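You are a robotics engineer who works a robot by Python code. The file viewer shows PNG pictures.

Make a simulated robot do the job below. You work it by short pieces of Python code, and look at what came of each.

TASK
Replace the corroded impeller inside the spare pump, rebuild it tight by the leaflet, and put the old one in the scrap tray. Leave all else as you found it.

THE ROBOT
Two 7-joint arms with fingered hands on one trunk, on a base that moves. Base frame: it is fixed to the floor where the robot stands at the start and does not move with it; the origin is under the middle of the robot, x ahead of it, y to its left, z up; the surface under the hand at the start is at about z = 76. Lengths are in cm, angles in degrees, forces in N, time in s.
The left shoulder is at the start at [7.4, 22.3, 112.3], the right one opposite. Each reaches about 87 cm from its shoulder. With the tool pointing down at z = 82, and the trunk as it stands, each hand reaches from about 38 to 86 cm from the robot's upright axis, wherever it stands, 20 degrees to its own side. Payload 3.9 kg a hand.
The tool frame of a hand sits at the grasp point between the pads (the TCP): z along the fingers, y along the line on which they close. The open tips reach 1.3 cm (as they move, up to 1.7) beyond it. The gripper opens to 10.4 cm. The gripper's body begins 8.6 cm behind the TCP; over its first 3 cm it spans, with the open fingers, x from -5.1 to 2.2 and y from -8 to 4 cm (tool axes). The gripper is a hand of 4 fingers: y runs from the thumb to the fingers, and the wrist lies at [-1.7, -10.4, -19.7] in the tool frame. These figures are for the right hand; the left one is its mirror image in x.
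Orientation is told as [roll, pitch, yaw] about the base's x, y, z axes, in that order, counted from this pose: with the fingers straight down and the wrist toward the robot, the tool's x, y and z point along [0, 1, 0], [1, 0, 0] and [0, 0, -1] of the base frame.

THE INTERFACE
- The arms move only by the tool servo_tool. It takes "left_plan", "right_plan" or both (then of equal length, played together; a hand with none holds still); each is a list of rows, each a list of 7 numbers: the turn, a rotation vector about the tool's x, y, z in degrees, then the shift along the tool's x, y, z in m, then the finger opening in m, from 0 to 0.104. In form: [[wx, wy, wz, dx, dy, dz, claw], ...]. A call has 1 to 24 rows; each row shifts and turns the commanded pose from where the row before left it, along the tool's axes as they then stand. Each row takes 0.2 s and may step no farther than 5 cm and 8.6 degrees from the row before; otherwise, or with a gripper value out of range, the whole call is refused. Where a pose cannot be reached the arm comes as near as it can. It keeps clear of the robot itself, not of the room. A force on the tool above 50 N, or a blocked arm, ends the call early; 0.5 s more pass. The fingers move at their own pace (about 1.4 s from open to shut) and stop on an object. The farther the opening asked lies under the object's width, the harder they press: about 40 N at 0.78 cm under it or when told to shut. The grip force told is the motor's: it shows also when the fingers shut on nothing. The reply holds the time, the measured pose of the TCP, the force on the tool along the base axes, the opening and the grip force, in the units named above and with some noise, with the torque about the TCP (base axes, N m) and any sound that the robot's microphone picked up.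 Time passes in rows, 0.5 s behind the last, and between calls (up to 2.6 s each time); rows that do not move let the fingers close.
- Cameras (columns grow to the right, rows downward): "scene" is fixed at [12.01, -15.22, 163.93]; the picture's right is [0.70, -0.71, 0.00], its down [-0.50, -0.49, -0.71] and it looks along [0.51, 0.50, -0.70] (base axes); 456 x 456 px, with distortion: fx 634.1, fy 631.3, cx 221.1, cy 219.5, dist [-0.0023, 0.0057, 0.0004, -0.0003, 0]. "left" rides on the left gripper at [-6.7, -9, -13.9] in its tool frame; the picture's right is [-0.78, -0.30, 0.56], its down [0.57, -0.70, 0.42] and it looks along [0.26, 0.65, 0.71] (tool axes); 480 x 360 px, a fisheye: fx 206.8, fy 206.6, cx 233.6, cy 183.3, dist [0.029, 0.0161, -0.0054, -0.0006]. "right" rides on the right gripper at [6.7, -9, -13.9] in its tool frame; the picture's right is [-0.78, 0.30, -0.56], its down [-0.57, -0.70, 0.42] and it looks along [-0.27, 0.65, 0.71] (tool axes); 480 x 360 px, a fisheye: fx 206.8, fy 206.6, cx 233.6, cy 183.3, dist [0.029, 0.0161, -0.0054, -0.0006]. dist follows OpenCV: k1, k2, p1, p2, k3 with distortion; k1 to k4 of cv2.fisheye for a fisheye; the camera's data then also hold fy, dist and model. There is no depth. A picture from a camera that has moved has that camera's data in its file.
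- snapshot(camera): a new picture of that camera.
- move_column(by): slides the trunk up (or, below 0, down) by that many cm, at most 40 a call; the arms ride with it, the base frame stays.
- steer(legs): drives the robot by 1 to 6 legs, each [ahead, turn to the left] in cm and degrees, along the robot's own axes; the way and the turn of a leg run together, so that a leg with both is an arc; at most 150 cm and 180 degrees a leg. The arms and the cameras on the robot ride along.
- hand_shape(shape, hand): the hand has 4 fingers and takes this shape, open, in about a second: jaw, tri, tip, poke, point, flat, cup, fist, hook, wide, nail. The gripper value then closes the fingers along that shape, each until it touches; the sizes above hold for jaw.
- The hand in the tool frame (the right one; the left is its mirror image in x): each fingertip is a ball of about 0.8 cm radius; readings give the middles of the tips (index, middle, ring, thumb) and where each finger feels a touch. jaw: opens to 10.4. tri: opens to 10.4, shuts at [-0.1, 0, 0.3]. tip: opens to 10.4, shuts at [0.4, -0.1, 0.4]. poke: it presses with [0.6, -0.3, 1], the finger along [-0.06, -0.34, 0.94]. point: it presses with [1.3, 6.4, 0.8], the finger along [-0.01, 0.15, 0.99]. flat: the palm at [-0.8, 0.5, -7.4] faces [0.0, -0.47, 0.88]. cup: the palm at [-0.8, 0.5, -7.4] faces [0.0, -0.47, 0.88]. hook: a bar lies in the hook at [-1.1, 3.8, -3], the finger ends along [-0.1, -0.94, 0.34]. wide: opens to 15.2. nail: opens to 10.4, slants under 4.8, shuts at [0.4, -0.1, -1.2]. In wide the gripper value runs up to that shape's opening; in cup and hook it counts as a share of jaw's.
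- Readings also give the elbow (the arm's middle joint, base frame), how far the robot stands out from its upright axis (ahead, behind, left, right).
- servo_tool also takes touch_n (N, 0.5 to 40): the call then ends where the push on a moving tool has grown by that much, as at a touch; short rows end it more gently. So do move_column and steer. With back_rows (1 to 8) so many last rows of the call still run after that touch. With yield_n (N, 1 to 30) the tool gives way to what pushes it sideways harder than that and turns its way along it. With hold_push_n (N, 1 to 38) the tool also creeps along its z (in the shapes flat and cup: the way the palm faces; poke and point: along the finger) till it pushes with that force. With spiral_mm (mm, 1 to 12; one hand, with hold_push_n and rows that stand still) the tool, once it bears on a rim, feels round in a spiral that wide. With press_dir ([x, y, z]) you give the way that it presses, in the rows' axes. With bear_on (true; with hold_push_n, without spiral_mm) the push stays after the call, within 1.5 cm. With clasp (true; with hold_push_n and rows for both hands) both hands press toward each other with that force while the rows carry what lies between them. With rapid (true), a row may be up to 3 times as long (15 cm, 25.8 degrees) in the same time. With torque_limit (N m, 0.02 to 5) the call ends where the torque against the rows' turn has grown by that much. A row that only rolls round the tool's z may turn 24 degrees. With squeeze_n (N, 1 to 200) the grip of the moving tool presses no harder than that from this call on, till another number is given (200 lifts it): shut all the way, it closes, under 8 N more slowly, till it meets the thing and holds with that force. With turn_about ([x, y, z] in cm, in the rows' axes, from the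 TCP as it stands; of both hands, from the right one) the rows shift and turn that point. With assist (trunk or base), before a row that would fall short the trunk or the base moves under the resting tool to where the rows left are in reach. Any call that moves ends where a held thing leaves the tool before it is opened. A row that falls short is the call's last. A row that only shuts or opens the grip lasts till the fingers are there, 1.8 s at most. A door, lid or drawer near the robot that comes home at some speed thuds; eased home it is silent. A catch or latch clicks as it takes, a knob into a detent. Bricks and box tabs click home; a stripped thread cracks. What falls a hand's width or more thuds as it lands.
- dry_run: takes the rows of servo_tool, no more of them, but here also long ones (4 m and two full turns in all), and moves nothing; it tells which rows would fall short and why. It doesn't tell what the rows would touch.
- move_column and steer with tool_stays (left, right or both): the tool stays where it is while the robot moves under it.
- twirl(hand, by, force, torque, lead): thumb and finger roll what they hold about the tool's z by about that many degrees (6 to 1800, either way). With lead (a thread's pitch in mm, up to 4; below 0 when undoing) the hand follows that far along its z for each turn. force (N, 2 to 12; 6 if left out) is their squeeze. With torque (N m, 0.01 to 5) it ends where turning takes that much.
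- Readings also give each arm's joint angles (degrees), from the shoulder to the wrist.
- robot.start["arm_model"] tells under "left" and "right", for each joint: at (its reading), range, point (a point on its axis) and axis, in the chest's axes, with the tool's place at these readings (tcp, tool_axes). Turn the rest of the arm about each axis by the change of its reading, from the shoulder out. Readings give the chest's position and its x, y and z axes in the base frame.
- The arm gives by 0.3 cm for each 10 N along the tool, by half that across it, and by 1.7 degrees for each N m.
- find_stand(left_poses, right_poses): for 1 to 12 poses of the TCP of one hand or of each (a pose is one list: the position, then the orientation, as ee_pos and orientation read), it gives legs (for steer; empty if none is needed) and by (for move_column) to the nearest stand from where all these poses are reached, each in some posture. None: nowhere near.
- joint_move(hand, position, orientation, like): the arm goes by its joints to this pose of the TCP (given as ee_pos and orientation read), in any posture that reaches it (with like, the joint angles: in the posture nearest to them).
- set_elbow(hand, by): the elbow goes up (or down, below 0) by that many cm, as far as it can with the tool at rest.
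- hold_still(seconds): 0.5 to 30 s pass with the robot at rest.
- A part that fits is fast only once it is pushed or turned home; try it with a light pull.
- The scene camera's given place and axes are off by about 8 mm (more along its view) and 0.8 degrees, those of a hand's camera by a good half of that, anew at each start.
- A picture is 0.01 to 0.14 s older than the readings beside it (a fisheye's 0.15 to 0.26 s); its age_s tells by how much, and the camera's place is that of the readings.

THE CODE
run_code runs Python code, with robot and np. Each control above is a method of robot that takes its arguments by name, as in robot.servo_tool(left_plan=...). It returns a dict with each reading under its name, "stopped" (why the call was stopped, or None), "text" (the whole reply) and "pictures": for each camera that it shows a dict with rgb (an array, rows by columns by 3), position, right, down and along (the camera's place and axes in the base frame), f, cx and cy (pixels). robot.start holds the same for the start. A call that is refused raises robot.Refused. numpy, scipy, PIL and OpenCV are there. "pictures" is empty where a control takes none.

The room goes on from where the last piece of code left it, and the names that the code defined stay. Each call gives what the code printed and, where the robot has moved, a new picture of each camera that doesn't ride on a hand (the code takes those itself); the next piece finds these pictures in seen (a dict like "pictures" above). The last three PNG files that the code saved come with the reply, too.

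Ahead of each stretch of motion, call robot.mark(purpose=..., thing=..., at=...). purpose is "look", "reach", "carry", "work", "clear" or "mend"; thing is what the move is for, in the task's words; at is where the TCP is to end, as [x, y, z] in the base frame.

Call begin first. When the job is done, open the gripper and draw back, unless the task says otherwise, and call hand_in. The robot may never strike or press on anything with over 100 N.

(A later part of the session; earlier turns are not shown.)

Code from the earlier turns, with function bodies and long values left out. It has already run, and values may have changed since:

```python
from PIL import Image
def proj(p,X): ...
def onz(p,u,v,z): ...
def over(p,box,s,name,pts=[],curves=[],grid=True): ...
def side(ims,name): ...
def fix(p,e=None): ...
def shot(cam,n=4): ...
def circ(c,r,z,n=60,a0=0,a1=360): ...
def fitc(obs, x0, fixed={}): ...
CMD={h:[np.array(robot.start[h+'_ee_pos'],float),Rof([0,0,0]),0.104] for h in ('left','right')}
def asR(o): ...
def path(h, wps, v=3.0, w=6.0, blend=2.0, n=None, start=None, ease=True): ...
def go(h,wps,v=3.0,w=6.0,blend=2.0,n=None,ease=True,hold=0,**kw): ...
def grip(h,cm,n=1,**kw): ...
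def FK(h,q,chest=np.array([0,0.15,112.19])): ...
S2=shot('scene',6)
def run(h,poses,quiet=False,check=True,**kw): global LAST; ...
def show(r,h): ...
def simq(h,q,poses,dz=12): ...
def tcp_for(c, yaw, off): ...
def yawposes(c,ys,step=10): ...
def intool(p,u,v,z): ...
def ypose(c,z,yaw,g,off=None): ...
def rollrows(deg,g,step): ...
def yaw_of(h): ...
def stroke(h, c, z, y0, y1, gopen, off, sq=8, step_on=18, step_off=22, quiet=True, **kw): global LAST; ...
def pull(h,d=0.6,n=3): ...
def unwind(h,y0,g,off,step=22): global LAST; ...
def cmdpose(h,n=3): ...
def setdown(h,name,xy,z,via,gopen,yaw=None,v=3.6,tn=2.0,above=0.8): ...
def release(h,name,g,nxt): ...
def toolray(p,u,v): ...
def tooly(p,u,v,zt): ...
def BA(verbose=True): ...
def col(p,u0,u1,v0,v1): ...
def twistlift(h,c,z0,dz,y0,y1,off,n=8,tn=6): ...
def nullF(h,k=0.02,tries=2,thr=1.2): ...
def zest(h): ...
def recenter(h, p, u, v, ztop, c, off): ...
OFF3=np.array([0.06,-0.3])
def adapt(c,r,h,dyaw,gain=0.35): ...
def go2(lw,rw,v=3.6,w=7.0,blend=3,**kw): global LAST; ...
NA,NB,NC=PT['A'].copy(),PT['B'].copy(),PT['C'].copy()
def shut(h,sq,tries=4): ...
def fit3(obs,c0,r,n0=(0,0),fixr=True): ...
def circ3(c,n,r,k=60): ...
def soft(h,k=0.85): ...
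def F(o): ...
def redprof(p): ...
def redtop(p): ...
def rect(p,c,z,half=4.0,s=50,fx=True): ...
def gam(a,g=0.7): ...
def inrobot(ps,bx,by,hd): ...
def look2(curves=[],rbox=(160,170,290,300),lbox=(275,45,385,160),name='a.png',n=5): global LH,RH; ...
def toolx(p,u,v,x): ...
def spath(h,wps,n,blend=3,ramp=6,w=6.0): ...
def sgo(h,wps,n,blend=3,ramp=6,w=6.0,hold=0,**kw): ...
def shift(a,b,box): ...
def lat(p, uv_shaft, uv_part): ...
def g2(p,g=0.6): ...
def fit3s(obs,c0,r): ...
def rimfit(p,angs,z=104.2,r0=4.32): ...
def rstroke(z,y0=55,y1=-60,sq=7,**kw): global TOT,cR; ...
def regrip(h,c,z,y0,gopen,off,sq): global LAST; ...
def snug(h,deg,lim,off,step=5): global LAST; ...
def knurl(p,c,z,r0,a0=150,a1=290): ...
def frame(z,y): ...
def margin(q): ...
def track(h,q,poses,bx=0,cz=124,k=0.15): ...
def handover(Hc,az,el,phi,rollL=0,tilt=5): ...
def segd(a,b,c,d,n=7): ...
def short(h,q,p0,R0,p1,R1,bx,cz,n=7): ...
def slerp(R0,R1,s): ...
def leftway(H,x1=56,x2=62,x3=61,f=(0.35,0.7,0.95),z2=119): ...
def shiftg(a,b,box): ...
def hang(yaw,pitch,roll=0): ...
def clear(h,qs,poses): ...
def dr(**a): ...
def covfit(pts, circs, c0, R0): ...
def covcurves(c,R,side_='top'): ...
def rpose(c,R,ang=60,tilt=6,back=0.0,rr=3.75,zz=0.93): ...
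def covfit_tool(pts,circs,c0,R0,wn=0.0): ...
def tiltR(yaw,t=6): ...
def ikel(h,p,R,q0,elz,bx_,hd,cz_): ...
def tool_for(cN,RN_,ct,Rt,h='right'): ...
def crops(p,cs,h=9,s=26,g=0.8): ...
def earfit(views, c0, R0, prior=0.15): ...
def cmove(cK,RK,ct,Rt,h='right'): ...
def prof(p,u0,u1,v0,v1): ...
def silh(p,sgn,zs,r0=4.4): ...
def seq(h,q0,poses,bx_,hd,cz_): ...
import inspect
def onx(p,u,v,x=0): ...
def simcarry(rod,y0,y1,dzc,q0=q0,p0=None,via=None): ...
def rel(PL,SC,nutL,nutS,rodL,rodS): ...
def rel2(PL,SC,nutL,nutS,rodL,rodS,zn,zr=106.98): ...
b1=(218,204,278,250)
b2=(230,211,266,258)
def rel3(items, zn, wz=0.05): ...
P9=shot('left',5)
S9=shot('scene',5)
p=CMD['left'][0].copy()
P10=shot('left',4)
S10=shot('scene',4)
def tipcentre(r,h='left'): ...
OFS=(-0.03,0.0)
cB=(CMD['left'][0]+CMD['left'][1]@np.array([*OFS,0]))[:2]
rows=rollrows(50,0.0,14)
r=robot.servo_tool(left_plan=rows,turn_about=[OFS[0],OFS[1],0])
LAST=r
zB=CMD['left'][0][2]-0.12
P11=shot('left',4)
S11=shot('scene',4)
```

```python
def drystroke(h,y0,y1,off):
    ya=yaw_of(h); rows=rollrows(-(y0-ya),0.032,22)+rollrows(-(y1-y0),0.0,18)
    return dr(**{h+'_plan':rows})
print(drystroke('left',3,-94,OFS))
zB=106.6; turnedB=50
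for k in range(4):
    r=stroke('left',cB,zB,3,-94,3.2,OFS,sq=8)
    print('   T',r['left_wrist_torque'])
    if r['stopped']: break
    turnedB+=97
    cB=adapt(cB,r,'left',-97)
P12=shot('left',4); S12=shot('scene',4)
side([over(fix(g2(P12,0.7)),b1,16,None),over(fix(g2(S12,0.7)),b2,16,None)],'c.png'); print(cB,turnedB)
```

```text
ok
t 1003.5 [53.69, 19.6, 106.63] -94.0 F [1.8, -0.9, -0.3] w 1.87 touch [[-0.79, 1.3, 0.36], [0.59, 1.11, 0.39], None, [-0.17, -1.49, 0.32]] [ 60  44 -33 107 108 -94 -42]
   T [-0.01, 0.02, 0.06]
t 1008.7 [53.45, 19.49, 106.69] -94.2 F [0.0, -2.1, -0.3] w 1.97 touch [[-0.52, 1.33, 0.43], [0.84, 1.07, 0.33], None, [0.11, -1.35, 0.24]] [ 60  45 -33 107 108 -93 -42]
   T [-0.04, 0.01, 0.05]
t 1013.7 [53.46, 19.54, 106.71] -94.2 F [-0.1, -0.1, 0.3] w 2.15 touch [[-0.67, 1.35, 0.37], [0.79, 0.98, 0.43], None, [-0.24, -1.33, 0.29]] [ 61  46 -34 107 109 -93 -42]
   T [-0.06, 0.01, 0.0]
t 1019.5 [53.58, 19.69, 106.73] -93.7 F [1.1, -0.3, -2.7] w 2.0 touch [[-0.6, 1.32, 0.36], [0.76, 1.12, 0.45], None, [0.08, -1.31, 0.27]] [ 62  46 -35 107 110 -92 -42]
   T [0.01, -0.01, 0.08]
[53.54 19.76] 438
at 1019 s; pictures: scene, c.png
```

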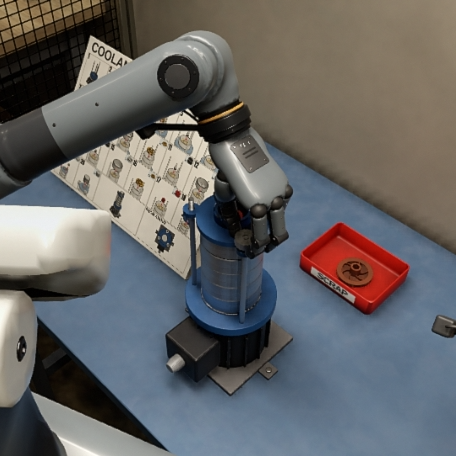

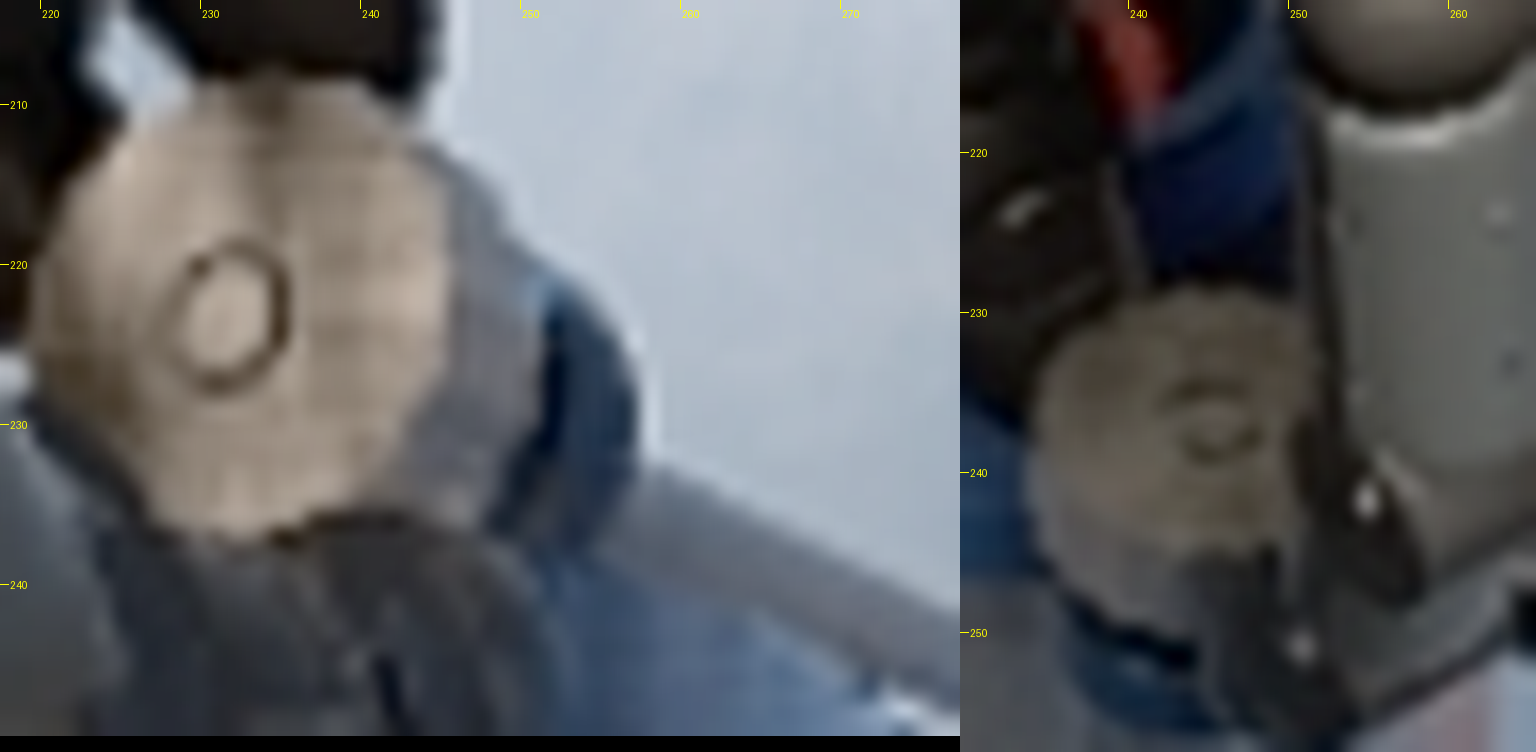

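```python
def topedge(p,x0,x1,y0,y1):
    a=p['rgb'][y0:y1,x0:x1].astype(float); g=(a[...,0]-a[...,2]).mean(1)
    lo,hi=g[:2].mean(),g[-2:].mean(); f=np.clip((g-lo)/(hi-lo),0,1); return y0+(1-f).sum()-0.5
print([round(topedge(s,243,248,224,234),2) for s in (S11,S12)])
zB=106.52
for k in range(10):
    r=stroke('left',cB,zB,3,-94,3.2,OFS,sq=8)
    s=shot('scene',3); turnedB+=97
    print('   T',r['left_wrist_torque'],'turned',turnedB,'edge',round(topedge(s,243,248,224,235),2))
    if r['stopped'] or r['left_wrist_torque'][2]>0.11: break
    cB=adapt(cB,r,'left',-97)
P12=shot('left',4); S12=shot('scene',4)
side([over(fix(g2(P12,0.7)),b1,16,None),over(fix(g2(S12,0.7)),b2,16,None)],'c.png'); print(cB,turnedB)
```

```text
[np.float64(227.44), np.float64(227.53)]
t 1025.2 [53.62, 19.68, 106.54] -94.1 F [2.5, -2.2, -0.2] w 1.94 touch [[-0.73, 1.21, 0.36], [0.67, 1.13, 0.41], None, [-0.08, -1.39, 0.25]] [ 62  47 -36 107 110 -91 -43]
   T [0.01, 0.0, 0.05] turned 535 edge 227.43
t 1030.6 [53.44, 19.55, 106.6] -94.0 F [-0.1, -0.1, -0.1] w 1.83 touch [[-0.49, 1.15, 0.41], [0.71, 1.08, 0.43], None, [-0.1, -1.39, 0.38]] [ 63  48 -37 107 111 -90 -43]
   T [-0.01, 0.01, 0.04] turned 632 edge 227.7
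t 1035.6 [53.39, 19.65, 106.56] -93.8 F [-1.2, 0.8, -0.4] w 2.16 touch [[-0.59, 1.28, 0.43], [0.92, 1.11, 0.4], None, [-0.03, -1.4, 0.24]] [ 64  49 -38 108 112 -89 -43]
   T [0.03, -0.04, 0.03] turned 729 edge 227.77
t 1040.6 [53.45, 19.73, 106.6] -94.1 F [-0.2, 2.3, 1.1] w 2.05 touch [[-0.47, 1.18, 0.27], [0.66, 1.11, 0.42], None, [-0.02, -1.29, 0.3]] [ 65  50 -39 107 113 -88 -43]
   T [0.0, 0.03, 0.02] turned 826 edge 227.83
t 1046.3 [53.5, 19.58, 106.72] -94.1 F [3.1, -0.2, 0.0] w 2.01 touch [[-0.73, 1.19, 0.39], [0.75, 1.02, 0.35], None, [-0.3, -1.39, 0.28]] [ 65  50 -40 107 113 -88 -44]
   T [-0.04, 0.0, 0.02] turned 923 edge 228.27
t 1051.6 [53.59, 19.53, 106.77] -94.1 F [0.7, -2.4, 0.3] w 1.87 touch [[-0.58, 1.23, 0.41], [0.68, 0.94, 0.41], None, [0.07, -1.43, 0.28]] [ 66  51 -42 107 115 -86 -44]
   T [-0.03, -0.01, 0.04] turned 1020 edge 228.29
t 1056.8 [53.42, 19.57, 106.67] -94.0 F [-1.4, -2.9, -0.4] w 1.81 touch [[-0.72, 1.1, 0.54], [0.84, 1.01, 0.38], None, [-0.09, -1.44, 0.3]] [ 67  52 -43 108 115 -85 -45]
   T [-0.01, 0.02, 0.05] turned 1117 edge 228.32
t 1062.1 [53.48, 19.59, 106.63] -94.2 F [-1.0, 0.4, -0.6] w 1.79 touch [[-0.51, 1.16, 0.37], [0.79, 1.09, 0.46], None, [-0.06, -1.39, 0.34]] [ 68  53 -44 107 116 -85 -45]
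   T [-0.01, 0.0, 0.05] turned 1214 edge 228.27
t 1067.1 [53.56, 19.54, 106.69] -94.1 F [-1.1, -2.0, -0.9] w 1.86 touch [[-0.67, 1.08, 0.47], [0.82, 1.01, 0.28], None, [0.07, -1.5, 0.31]] [ 68  53 -44 107 116 -84 -45]
   T [-0.05, 0.04, 0.03] turned 1311 edge 228.63
t 1072.4 [53.47, 19.61, 106.58] -94.1 F [-1.1, 0.9, 0.1] w 2.05 touch [[-0.47, 1.29, 0.34], [0.76, 1.11, 0.32], None, [-0.02, -1.26, 0.34]] [ 70  54 -47 107 118 -82 -46]
   T [0.02, 0.0, 0.03] turned 1408 edge 228.81
[53.5  19.72] 1408
at 1072 s; pictures: scene, c.png
```

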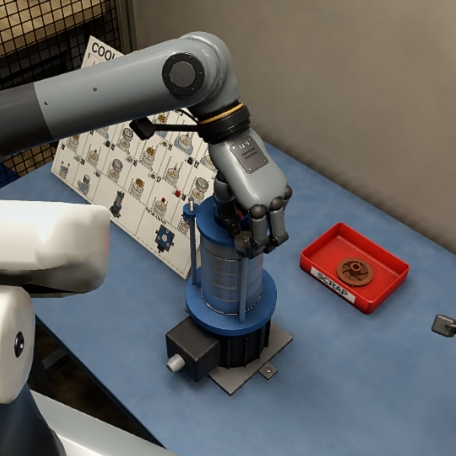

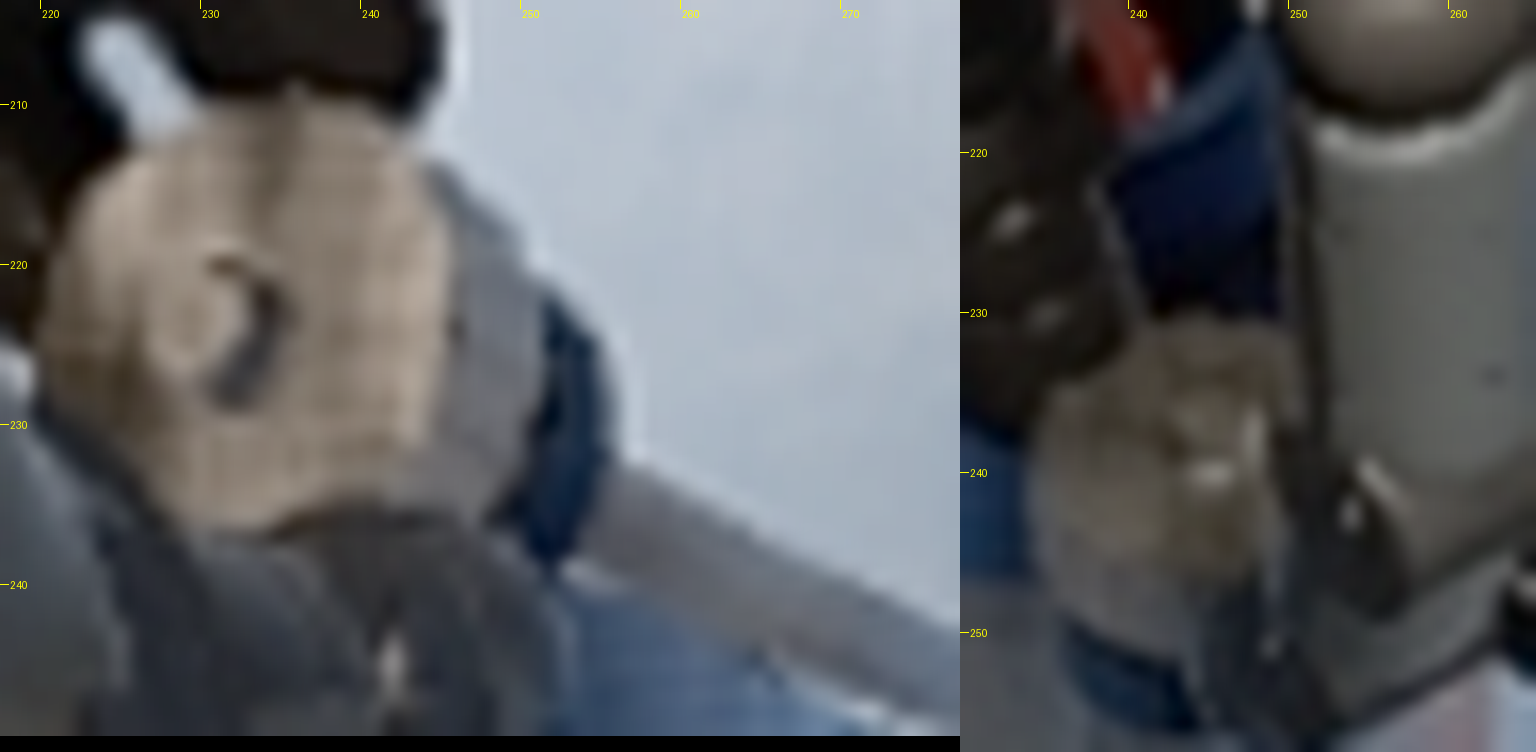

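```python
zB=106.42
for k in range(4):
    r=stroke('left',cB,zB,3,-94,3.2,OFS,sq=11)
    s=shot('scene',3); turnedB+=97
    print('   T',r['left_wrist_torque'],'turned',turnedB,'edge',round(topedge(s,243,248,225,236),2))
    if r['stopped'] or r['left_wrist_torque'][2]>0.085: break
    cB=adapt(cB,r,'left',-97)
P12=shot('left',4); S12=shot('scene',4)
side([over(fix(g2(P12,0.7)),b1,16,None),over(fix(g2(S12,0.7)),b2,16,None)],'c.png'); print(cB,turnedB)
```

```text
t 1077.7 [53.46, 19.56, 106.55] -94.3 F [0.9, 0.7, -1.6] w 1.79 touch [[-0.59, 1.09, 0.37], [0.64, 1.23, 0.43], None, [0.12, -1.48, 0.34]] [ 70  54 -47 108 117 -82 -46]
   T [-0.01, -0.01, 0.06] turned 1505 edge 229.64
t 1082.8 [53.53, 19.64, 106.53] -94.0 F [-0.4, -0.8, 1.0] w 1.6 touch [[-0.57, 1.19, 0.46], [0.84, 1.03, 0.37], None, [-0.13, -1.35, 0.29]] [ 71  55 -49 107 119 -81 -47]
   T [-0.04, 0.04, 0.02] turned 1602 edge 229.41
t 1088.0 [53.39, 19.86, 106.5] -93.9 F [-1.6, 2.9, -1.1] w 1.92 touch [[-0.73, 1.4, 0.41], [0.9, 1.19, 0.28], None, [-0.04, -1.29, 0.25]] [ 72  56 -50 108 119 -80 -47]
   T [0.02, -0.03, 0.11] turned 1699 edge 229.57
[53.5  19.71] 1699
at 1088 s; pictures: scene, c.png
```

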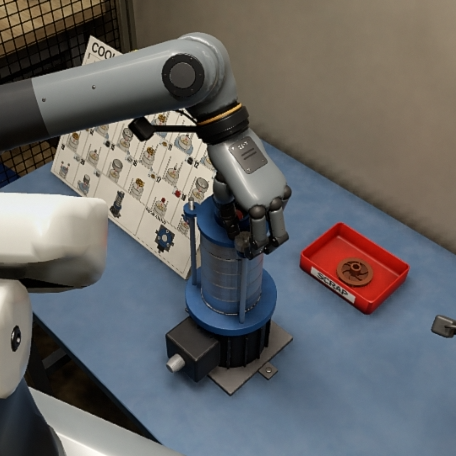

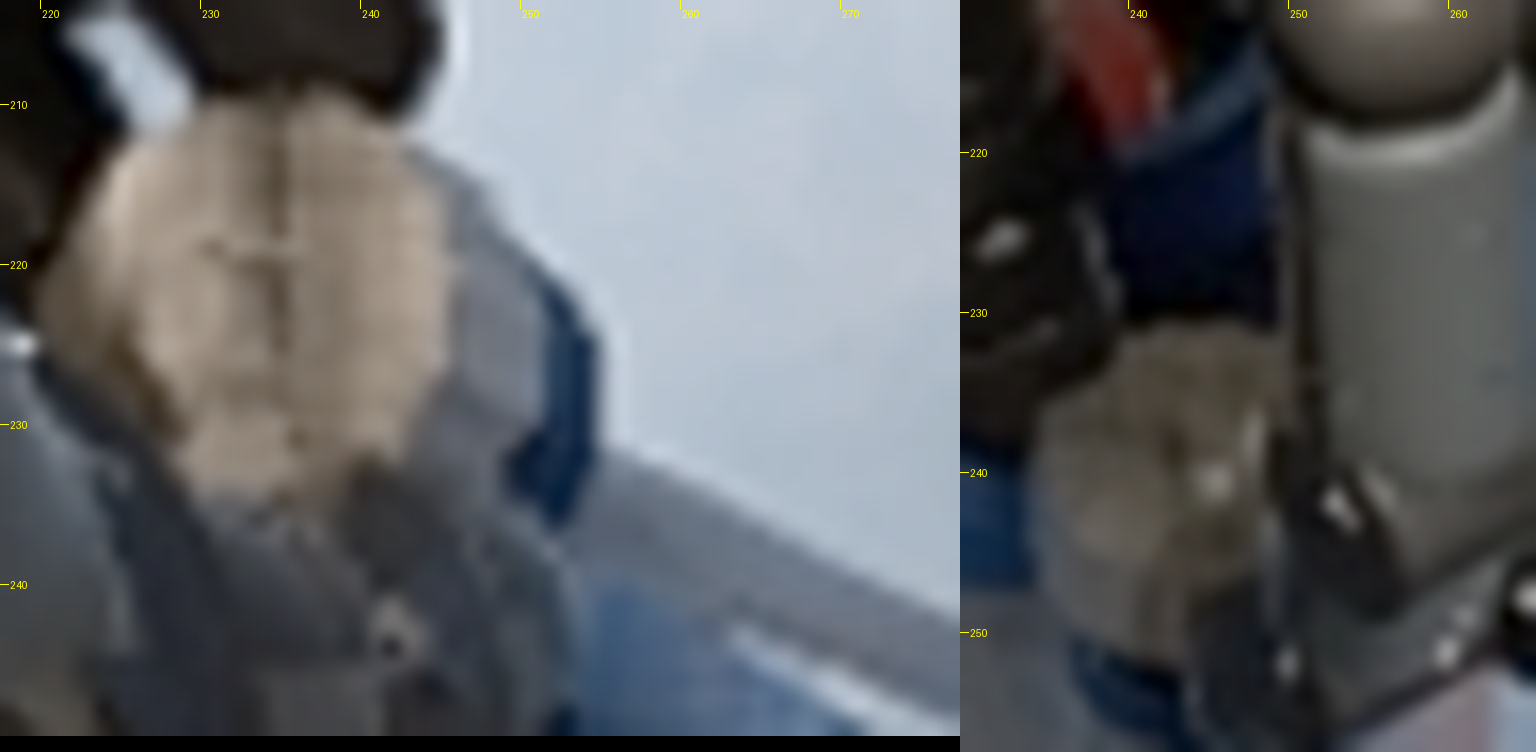

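```python
r=regrip('left',cB,106.38,-5,3.2,OFS,25)
T0=r['left_wrist_torque']
r=snug('left',70,0.23,OFS)
P13=shot('left',4); S13=shot('scene',4)
side([over(fix(g2(P13,0.7)),b1,16,None),over(fix(g2(S13,0.7)),b2,16,None)],'c.png')
```

```text
left t 1092.1 stop: None pos [53.28, 19.58, 106.41] ori [0.0, -0.2, -5.1] F [-1.0, -0.4, -0.6] T [-0.02, -0.05, -0.03] w 1.62 gf 17.6 | cmd [ 53.51  19.74 106.38] | settled [ 53.45  19.69 106.45] | q [ 76  68 -64 138  63 -72  66]
   > left_mean force: [0.2, -0.15, 0.64]
   > left_touch: [[-0.51, 1.29, 0.4], [0.86, 1.06, 0.32], -, [0.13, -1.34, 0.34]]
left t 1096.5 stop: stopped in row 14 (left hand): the torque grew by the amount asked; the commanded pose is now the measured one pos [53.48, 19.67, 106.48] ori [-0.1, 0.0, -71.6] F [-1.0, 1.0, 0.6] T [-0.02, -0.01, 0.18] w 1.44 gf 24.7 | cmd [ 53.48  19.67 106.48] | settled [ 53.46  19.75 106.4 ] | q [ 72  64 -53 118 111 -66 -24]
   > left_touch: [[-0.61, 1.33, 0.5], [0.76, 1.09, 0.35], -, [-0.02, -1.29, 0.36]]
   > stopped in row 14 (left hand): the torque grew by the amount asked; the commanded pose is now the measured one
at 1097 s; pictures: scene, c.png
```

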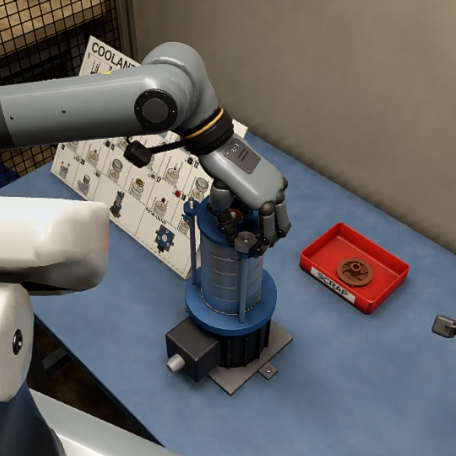

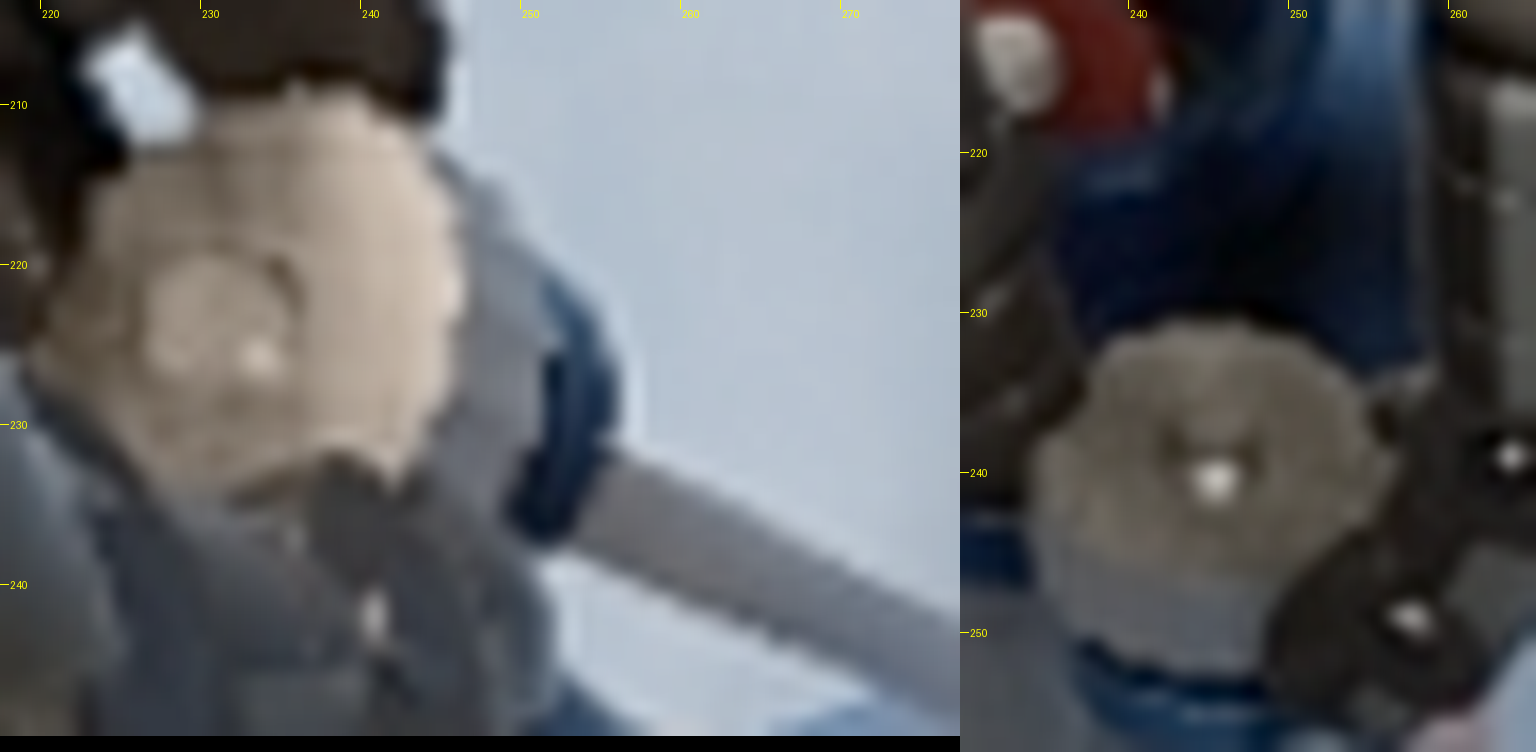

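```python
r=snug('left',20,0.08,OFS,step=2.5)
print(r['text'])
P14=shot('left',4); S14=shot('scene',4)
side([over(fix(g2(P14,0.7)),b1,12,None),over(fix(g2(S14,0.7)),b2,12,None),over(fix(g2(S2,0.7)),b2,12,None)],'c.png')
```

```text
left t 1097.5 stop: stopped in row 3 (left hand): the torque grew by the amount asked; the commanded pose is now the measured one pos [53.5, 19.68, 106.48] ori [-0.1, -0.1, -74.0] F [-1.1, 0.9, 0.0] T [-0.03, 0.01, 0.24] w 1.44 gf 24.8 | cmd [ 53.5   19.68 106.48] | settled [ 53.48  19.71 106.4 ] | q [ 72  63 -52 117 113 -68 -27]
   > left_touch: [[-0.6, 1.24, 0.48], [0.84, 1.06, 0.3], -, [0.07, -1.4, 0.39]]
   > stopped in row 3 (left hand): the torque grew by the amount asked; the commanded pose is now the measured one
time: 1097.5
left_ee_pos: [53.5, 19.68, 106.48]
left_orientation: [-0.1, -0.1, -74.0]
left_wrist_force: [-1.1, 0.9, 0.0]
left_wrist_torque: [-0.03, 0.01, 0.24]
left_grip_width: 1.44
left_gripper_force: 24.8
left_shape: tri
left_fingertips: [[-0.74, 1.69, 0.55], [1.07, 1.41, 0.32], [2.95, -0.34, -6.49], [-0.04, -1.78, 0.25]]
left_touch: [[-0.6, 1.24, 0.48], [0.84, 1.06, 0.3], -, [0.07, -1.4, 0.39]]
left_joint angles: [71.7, 63.2, -52.4, 116.6, 112.6, -67.9, -27.3]
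left_elbow: [23.11, 49.75, 120.85]
right_ee_pos: [64.15, -10.1, 99.71]
right_orientation: [-0.2, -0.3, 19.9]
right_wrist_force: [0.6, 0.1, 0.6]
right_wrist_torque: [0.0, 0.0, 0.0]
right_grip_width: 3.91
right_gripper_force: 0.2
right_shape: tri
right_fingertips: [[0.85, 2.75, 0.44], [-1.03, 2.79, 0.37], [-3.02, -0.61, -5.41], [-0.14, -2.88, 0.34]]
right_joint angles: [71.8, 108.9, -75.3, 125.7, -103.1, 47.9, -135.2]
right_elbow: [36.76, -42.3, 128.62]
left joints allow a turn about the tool's z of: [160.0, -210.0]
trunk travel left (down, up): [-64.0, 30.0]
robot x, y, heading: [9.52, -0.07, 20.2]
stands out: [55.4, 23.8, 48.6, 57.2]
chest position: [9.24, -0.01, 118.73]
chest axes: [[0.939, 0.3439, 0.0001], [-0.3439, 0.939, 0.0], [-0.0001, 0.0, 1.0]]
stopped in row 3 (left hand): the torque grew by the amount asked; the commanded pose is now the measured one
at 1097 s; pictures: scene, c.png
```

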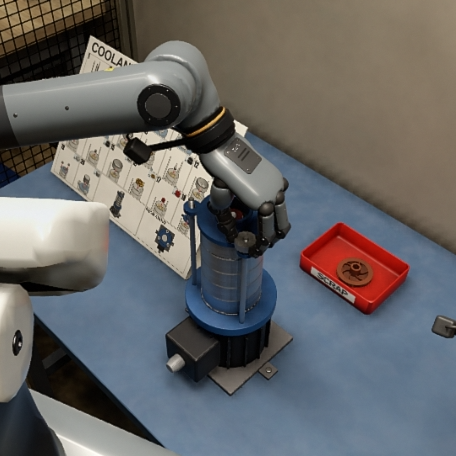

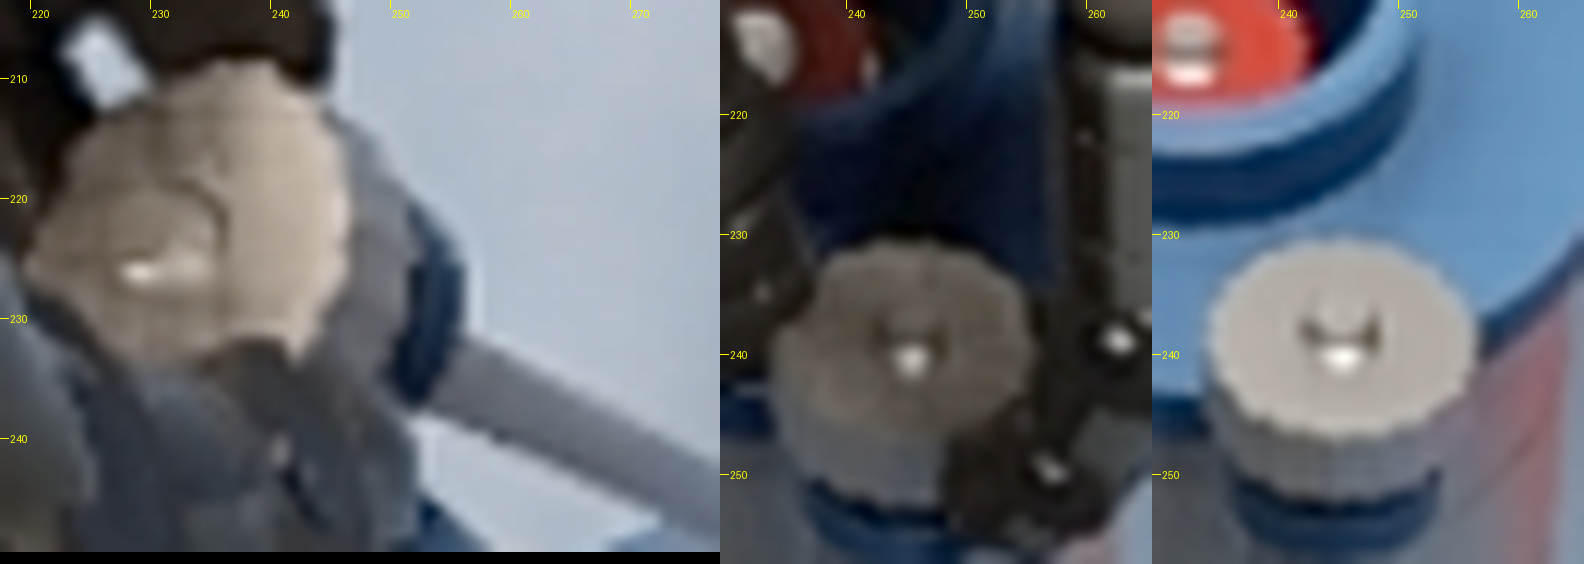

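```python
q0=np.array(LAST['left_joint angles'])
CMD['left'][1]=asR(-74)
p=CMD['left'][0].copy()
st=[p,CMD['left'][1],0.034]
wps=[(p+[0,0,4.5],-72,3.6),([50,30,112],-45,3.8),([47.5,45,107],-15,3.8),([47,60,95],0,3.8),([48.5,63.5,87],0,3.8)]
ps=path('left',wps,start=st,blend=4)
more=path('left',[([52,69,83],0),([52,69,77.3],0)],start=ps[-1])
Q=simq('left',q0,inrobot(ps+more,9.4,0,20),dz=118.6-112.19); print(len(ps)); print(np.round(Q[::3]).astype(int),np.round(Q[-1]))
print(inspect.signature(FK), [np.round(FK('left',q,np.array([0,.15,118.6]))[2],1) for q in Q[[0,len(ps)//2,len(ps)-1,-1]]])
```

```text
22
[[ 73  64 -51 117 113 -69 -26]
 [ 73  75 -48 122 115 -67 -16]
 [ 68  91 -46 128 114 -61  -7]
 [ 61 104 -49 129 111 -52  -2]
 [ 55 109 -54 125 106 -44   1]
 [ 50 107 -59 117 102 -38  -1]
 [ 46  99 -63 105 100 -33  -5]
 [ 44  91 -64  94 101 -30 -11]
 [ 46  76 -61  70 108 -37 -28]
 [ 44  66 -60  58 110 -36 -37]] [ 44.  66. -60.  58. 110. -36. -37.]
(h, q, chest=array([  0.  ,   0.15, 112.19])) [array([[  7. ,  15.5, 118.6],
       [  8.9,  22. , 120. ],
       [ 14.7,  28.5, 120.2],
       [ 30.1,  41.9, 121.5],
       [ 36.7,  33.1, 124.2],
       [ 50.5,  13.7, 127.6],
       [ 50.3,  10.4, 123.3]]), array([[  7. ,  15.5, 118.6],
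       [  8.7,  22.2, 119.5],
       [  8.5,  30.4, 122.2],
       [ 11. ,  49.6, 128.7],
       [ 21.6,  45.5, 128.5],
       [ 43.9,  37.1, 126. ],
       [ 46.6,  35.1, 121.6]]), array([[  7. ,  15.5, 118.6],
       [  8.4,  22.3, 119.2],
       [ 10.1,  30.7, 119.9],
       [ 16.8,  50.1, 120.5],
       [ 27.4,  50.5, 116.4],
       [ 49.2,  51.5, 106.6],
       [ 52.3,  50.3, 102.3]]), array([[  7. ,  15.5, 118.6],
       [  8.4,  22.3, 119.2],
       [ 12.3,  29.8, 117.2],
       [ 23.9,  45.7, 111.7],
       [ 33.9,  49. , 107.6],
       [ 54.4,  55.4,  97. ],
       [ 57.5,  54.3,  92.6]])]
at 1097 s; pictures: none, as the robot has not moved
```

```python
def cyc(qs,rod,y0,y1,dzc=0,n=6,pb=(52,69,77.3),yb=0):
    st=[np.array(pb,float)+[0,0,dzc],asR(yb),0]
    t=rod
    wps=[([pb[0],pb[1]-2,84+dzc],yb),([49,54,98+dzc*0.5],yb-8),([49.5,40,110],(yb+y0)/2),([t[0]-4,t[1]+4,112.5],y0),([t[0],t[1],111],y0),([t[0],t[1],106.6],y0)]
    ps=path('left',wps,start=st,blend=4); m=len(ps)
    for k in range(n):
        ps+= [ypose(rod,106.6,y,0,OFS) for y in np.linspace(y0,y1,7)[1:]]+[ypose(rod,106.6,y,0,OFS) for y in np.linspace(y1,y0,7)[1:]]
    Q=simq('left',qs,inrobot(ps,9.4,0,20),dz=118.4+dzc-112.19)
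    print('dz',dzc,'min margin carry',round(min(margin(q) for q in Q[:m]),1),'strokes',round(min(margin(q) for q in Q[m:]),1),'max j2',Q[:,1].max().round())
    print(np.round(Q[[m//3,2*m//3,m-1,m+5,-7,-1]]).astype(int)); return Q
Qa=cyc(Q[-1],NC,-42,-139)
for ez in (116,112):
    q1=ikel('left',p+[0,0,4.5],asR(-72),Q[1],ez,9.4,20,118.6); q1=q1[0] if isinstance(q1,tuple) else q1
    Q2=simq('left',q1,inrobot(ps[2:]+more,9.4,0,20),dz=118.6-112.19); print('elbow',ez,np.round(q1),'max j2',Q2[:,1].max().round(),np.round(Q2[-1]))
    cyc(Q2[-1],NC,-42,-139)
```

```text
dz 0 min margin carry 17.2 strokes -3.3 max j2 104.0
[[  51  101  -60  113  100  -38   -3]
 [  67   94  -49  125  106  -58    4]
 [  75   61  -59  108   94  -61    1]
 [  87   27  -54   54  116 -118 -102]
 [  88   27  -56   53  118 -118 -103]
 [  79   63  -63  108   96  -58    0]]
elbow 116 [ 63.  54. -34. 116. 105. -83. -19.] max j2 102.0 [ 32.  58. -32.  58.  87. -46. -34.]
dz 0 min margin carry 18.8 strokes -7.4 max j2 93.0
[[  17   89  -18  111   90  -51   -2]
 [  44   80  -21  124   96  -72    6]
 [  62   52  -42  108   84  -73    0]
 [  83   24  -44   54  108 -122 -100]
 [  84   25  -46   54  110 -121 -101]
 [  65   55  -46  108   87  -70    1]]
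elbow 112 [ 57.  46. -26. 116.  98. -91. -17.] max j2 71.0 [ 28.  49. -14.  57.  73. -54. -36.]
dz 0 min margin carry 19.1 strokes -10.1 max j2 69.0
[[  11   66    0  110   74  -71   -5]
 [  37   65   -9  123   86  -85    6]
 [  56   45  -33  107   77  -81   -1]
 [  81   22  -38   54  103 -125  -99]
 [  82   23  -40   54  105 -124 -100]
 [  59   48  -37  107   80  -77    0]]
at 1097 s; pictures: none, as the robot has not moved
```

```python
robot.mark(purpose='clear',thing='thumb nut',at=[53.5,19.7,111])
r=grip('left',3.3,quiet=True)
p=CMD['left'][0].copy()
r=go('left',[(p+[0,0,4.6],-72,3.6)],v=1.8)
robot.mark(purpose='reach',thing='thumb nut',at=[52,69,77.4])
r=robot.set_elbow(hand='left',by=-6); LAST=r; print(r['left_elbow'],r['left_joint angles'],r['left_ee_pos'])
wps=[([50,30,112],-45,3.8),([47.5,45,107],-15,3.8),([47,58,96],0,3.8),([48.5,62.5,87],0,3.8)]
ps=spath('left',wps,24,blend=5,ramp=4)
Q=simq('left',np.array(r['left_joint angles']),inrobot(ps,9.4,0,20),dz=118.6-112.19); print(Q[:,1].max())
r=run('left',ps+[ps[-1]]*0)
P15=shot('left',5)
Image.fromarray(P15['rgb']).resize((960,720),Image.LANCZOS).save('a.png')
u,v=proj(fix(P15),[[52,69,77.5]])[0].astype(int); print(u,v)
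over(g2(P15,0.8),(u-35,v-30,u+35,v+40),12,'c.png')
```

```text
left t 1101.0 stop: None pos [53.43, 19.55, 110.86] ori [-0.2, -0.1, -72.4] F [-0.5, 0.4, -0.2] T [0.02, -0.03, 0.03] w 3.5 gf 0.0 | cmd [ 53.5   19.68 111.08] | settled [ 53.49  19.66 110.97] | q [ 76  64 -49 115 116 -72 -24]
[25.36, 48.24, 115.99] [65.3, 54.7, -34.9, 114.8, 107.0, -82.2, -19.5] [53.51, 19.56, 110.94]
106.49857781551434
left t 1107.3 stop: None pos [48.88, 62.54, 86.65] ori [-0.2, 0.0, -0.3] F [-0.1, 0.4, -0.3] T [0.03, 0.04, 0.0] w 3.69 gf 0.1 | cmd [48.5 62.5 87. ] | settled [48.77 62.39 86.6 ] | q [ 19  80 -29  94  86 -43  -8]
226 247
at 1107 s; pictures: scene, a.png, c.png
```

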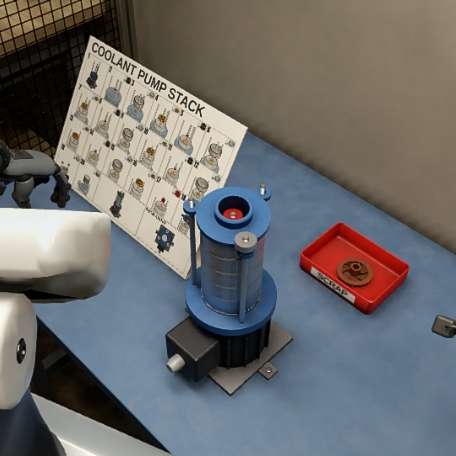

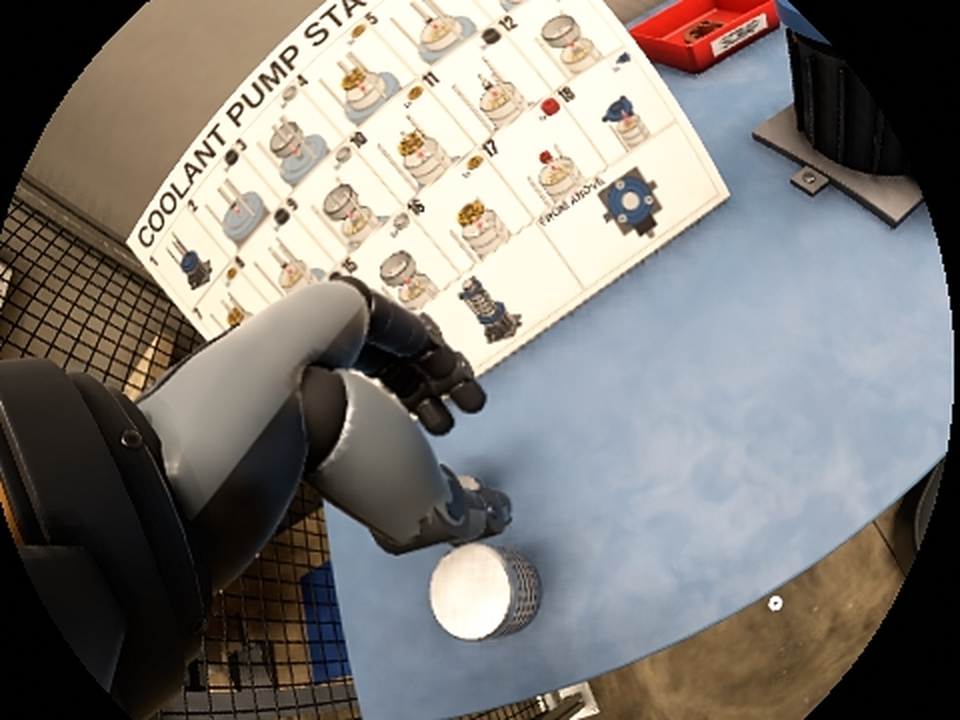

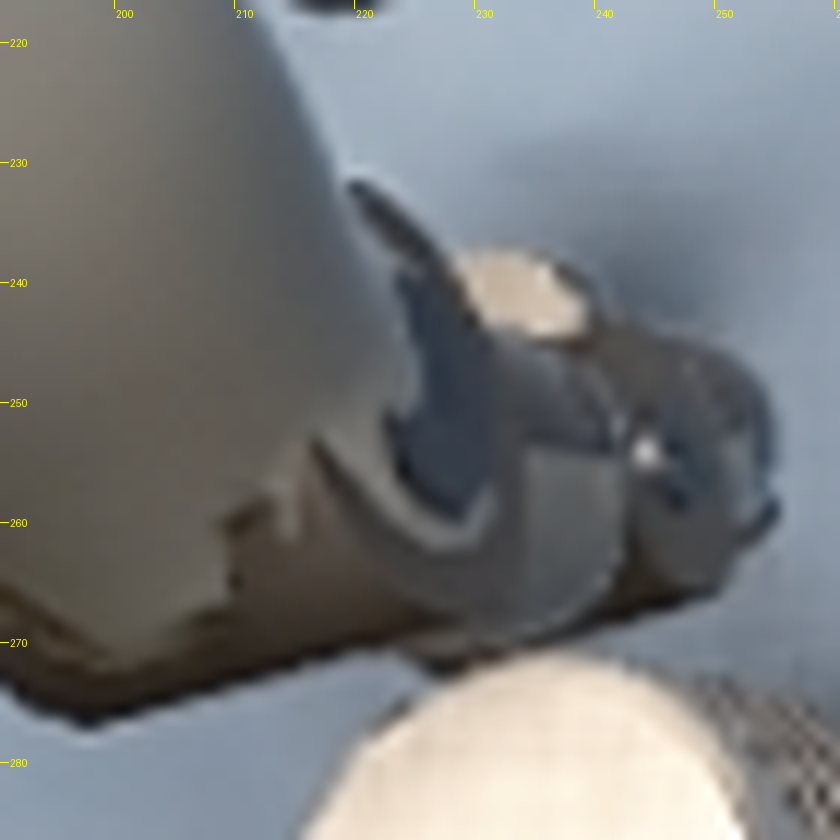

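```python
x,res=fitc([(P15,229,238),(P15,233,237.1),(P15,236.3,238.5),(P15,238.6,241),(P15,239.3,243.5)],[52,68.5,1.38,77.5],fixed={2:1.38,3:77.5}); print(x,res)
soft('left')
t=np.array(x[:2])+[-0.3,-1.0]
r=go('left',[([t[0],t[1],82.6],12,3.8)],v=1.8,hold=1)
P16=shot('left',5)
u,v=proj(fix(P16),[[*x[:2],77.5]])[0].astype(int); print(u,v)
over(fix(g2(P16,0.8)),(200,205,290,335),7,'c.png',curves=[circ(x,1.38,77.5),circ([44.74,68.82],2.9,79.85)])
```

```text
[51.71 68.19  1.38 77.5 ] [-0.01  0.01 -0.01  0.01 -0.01]
left t 1108.8 stop: None pos [51.27, 67.12, 82.57] ori [0.2, 0.0, 11.9] F [-0.5, -0.7, 0.6] T [0.01, 0.02, 0.0] w 3.69 gf 0.1 | cmd [51.41 67.19 82.6 ] | settled [51.35 67.26 82.59] | q [ 26  71 -35  81  74 -41   2]
252 237
at 1109 s; pictures: scene, c.png
```

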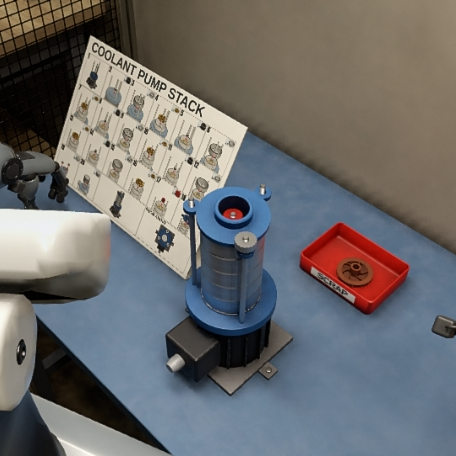

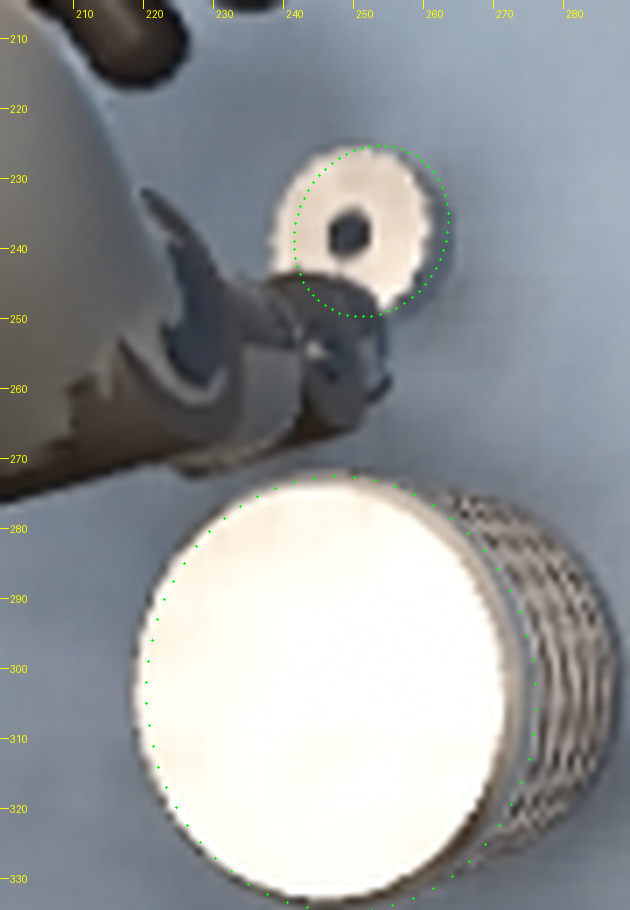

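```python
c2=onz(fix(P16),249.3,237.7,77.5)[:2]; print(c2)
soft('left'); recenter('left',P16,249.3,237.7,77.5,c2,OFF3)
t=tcp_for(c2,25,(0,-0.12)); print(t)
r=go('left',[([t[0],t[1],79.2],25,3.6)],v=1.1,w=5,hold=1)
P17=shot('left',4)
over(fix(g2(P17,0.8)),(190,190,290,300),8,'c.png',curves=[circ(c2,1.38,77.5)])
```

```text
[51.79 68.56]
in tool [1.17 0.69 5.08] tcp by sight [51.35 67.27] cmd [51.32 67.19 82.58] read [51.27, 67.12, 82.57]
[51.9  68.61]
left t 1110.2 stop: None pos [51.81, 68.78, 79.09] ori [0.1, 0.6, 25.5] F [-0.3, -0.6, -0.7] T [0.02, 0.02, 0.0] w 3.57 gf 0.1 | cmd [51.9  68.61 79.2 ] | settled [51.86 68.7  79.02] | q [ 26  65 -38  76  59 -40  21]
at 1110 s; pictures: scene, c.png
```

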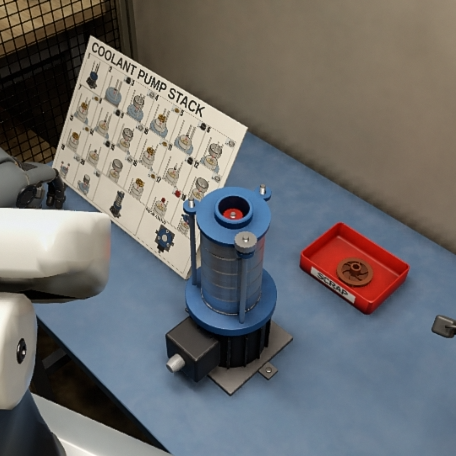

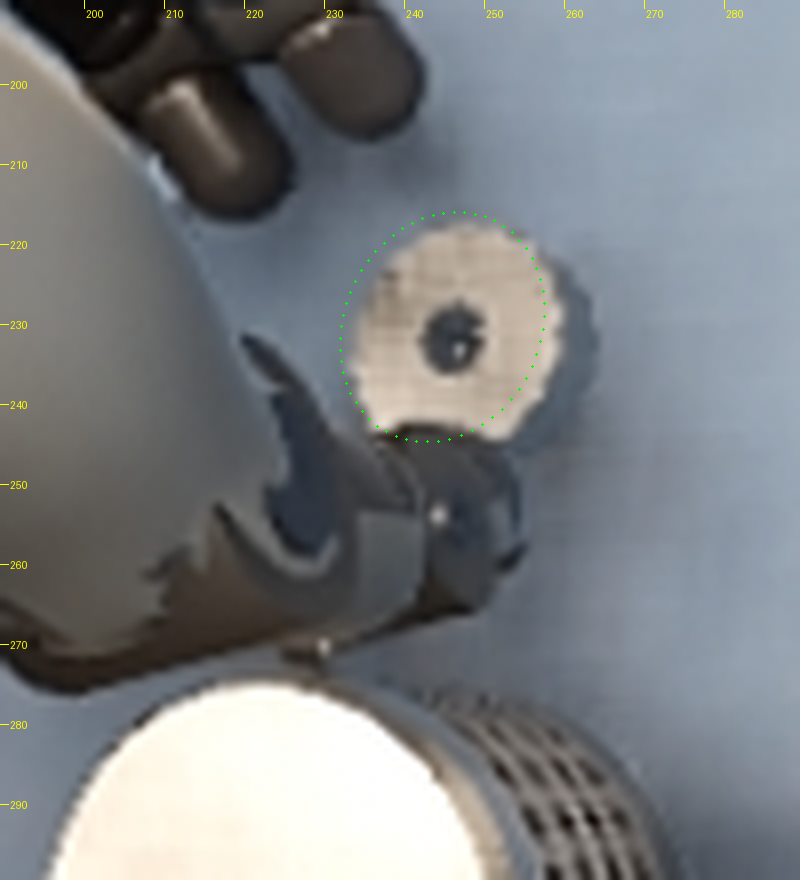

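```python
soft('left'); recenter('left',P17,246.2,231.8,77.5,c2,OFF3)
t=tcp_for(c2,25,(-0.03,-0.05)); print(t)
r=go('left',[([t[0],t[1],78.6],25,3.6),([t[0],t[1],77.3],25,3.6)],v=0.4,ease=False,blend=0.2,touch_n=2.0)
print(r.get('left_touch'))
if r['left_ee_pos'][2]<77.6:
    r=shut('left',8)
P18=shot('left',4)
over(fix(g2(P18,0.8)),(190,190,290,300),8,'c.png',curves=[circ(c2,1.38,77.5)])
```

```text
in tool [-0.2  -0.34  1.56] tcp by sight [52.02 68.89] cmd [51.85 68.72 79.08] read [51.81, 68.78, 79.09]
[51.82 68.6 ]
left t 1111.7 stop: None pos [51.5, 68.28, 77.38] ori [-0.2, -0.1, 24.8] F [0.1, 0.3, -0.6] T [0.0, -0.03, 0.0] w 3.57 gf 0.0 | cmd [51.82 68.6  77.3 ] | settled [51.49 68.14 77.45] | q [ 25  65 -40  75  58 -37  22]
None
left t 1113.4 stop: None pos [51.51, 68.29, 77.35] ori [-0.2, -0.1, 24.9] F [0.0, -0.4, 0.1] T [-0.01, -0.04, -0.01] w 2.05 gf 8.0 | cmd [51.82 68.6  77.3 ] | settled [51.51 68.15 77.42] | q [ 25  64 -40  75  58 -37  22]
   > left_mean force: [0.02, 0.1, 0.15]
   > left_touch: [[-0.59, 1.26, 0.34], [0.69, 1.39, 0.32], -, [0.1, -1.29, 0.34]]
   tips [[-0.86, 1.76, 0.34], [1.09, 1.94, 0.26], [3.02, -0.66, -6.03], [0.0, -1.86, 0.29]]
at 1113 s; pictures: scene, c.png
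```

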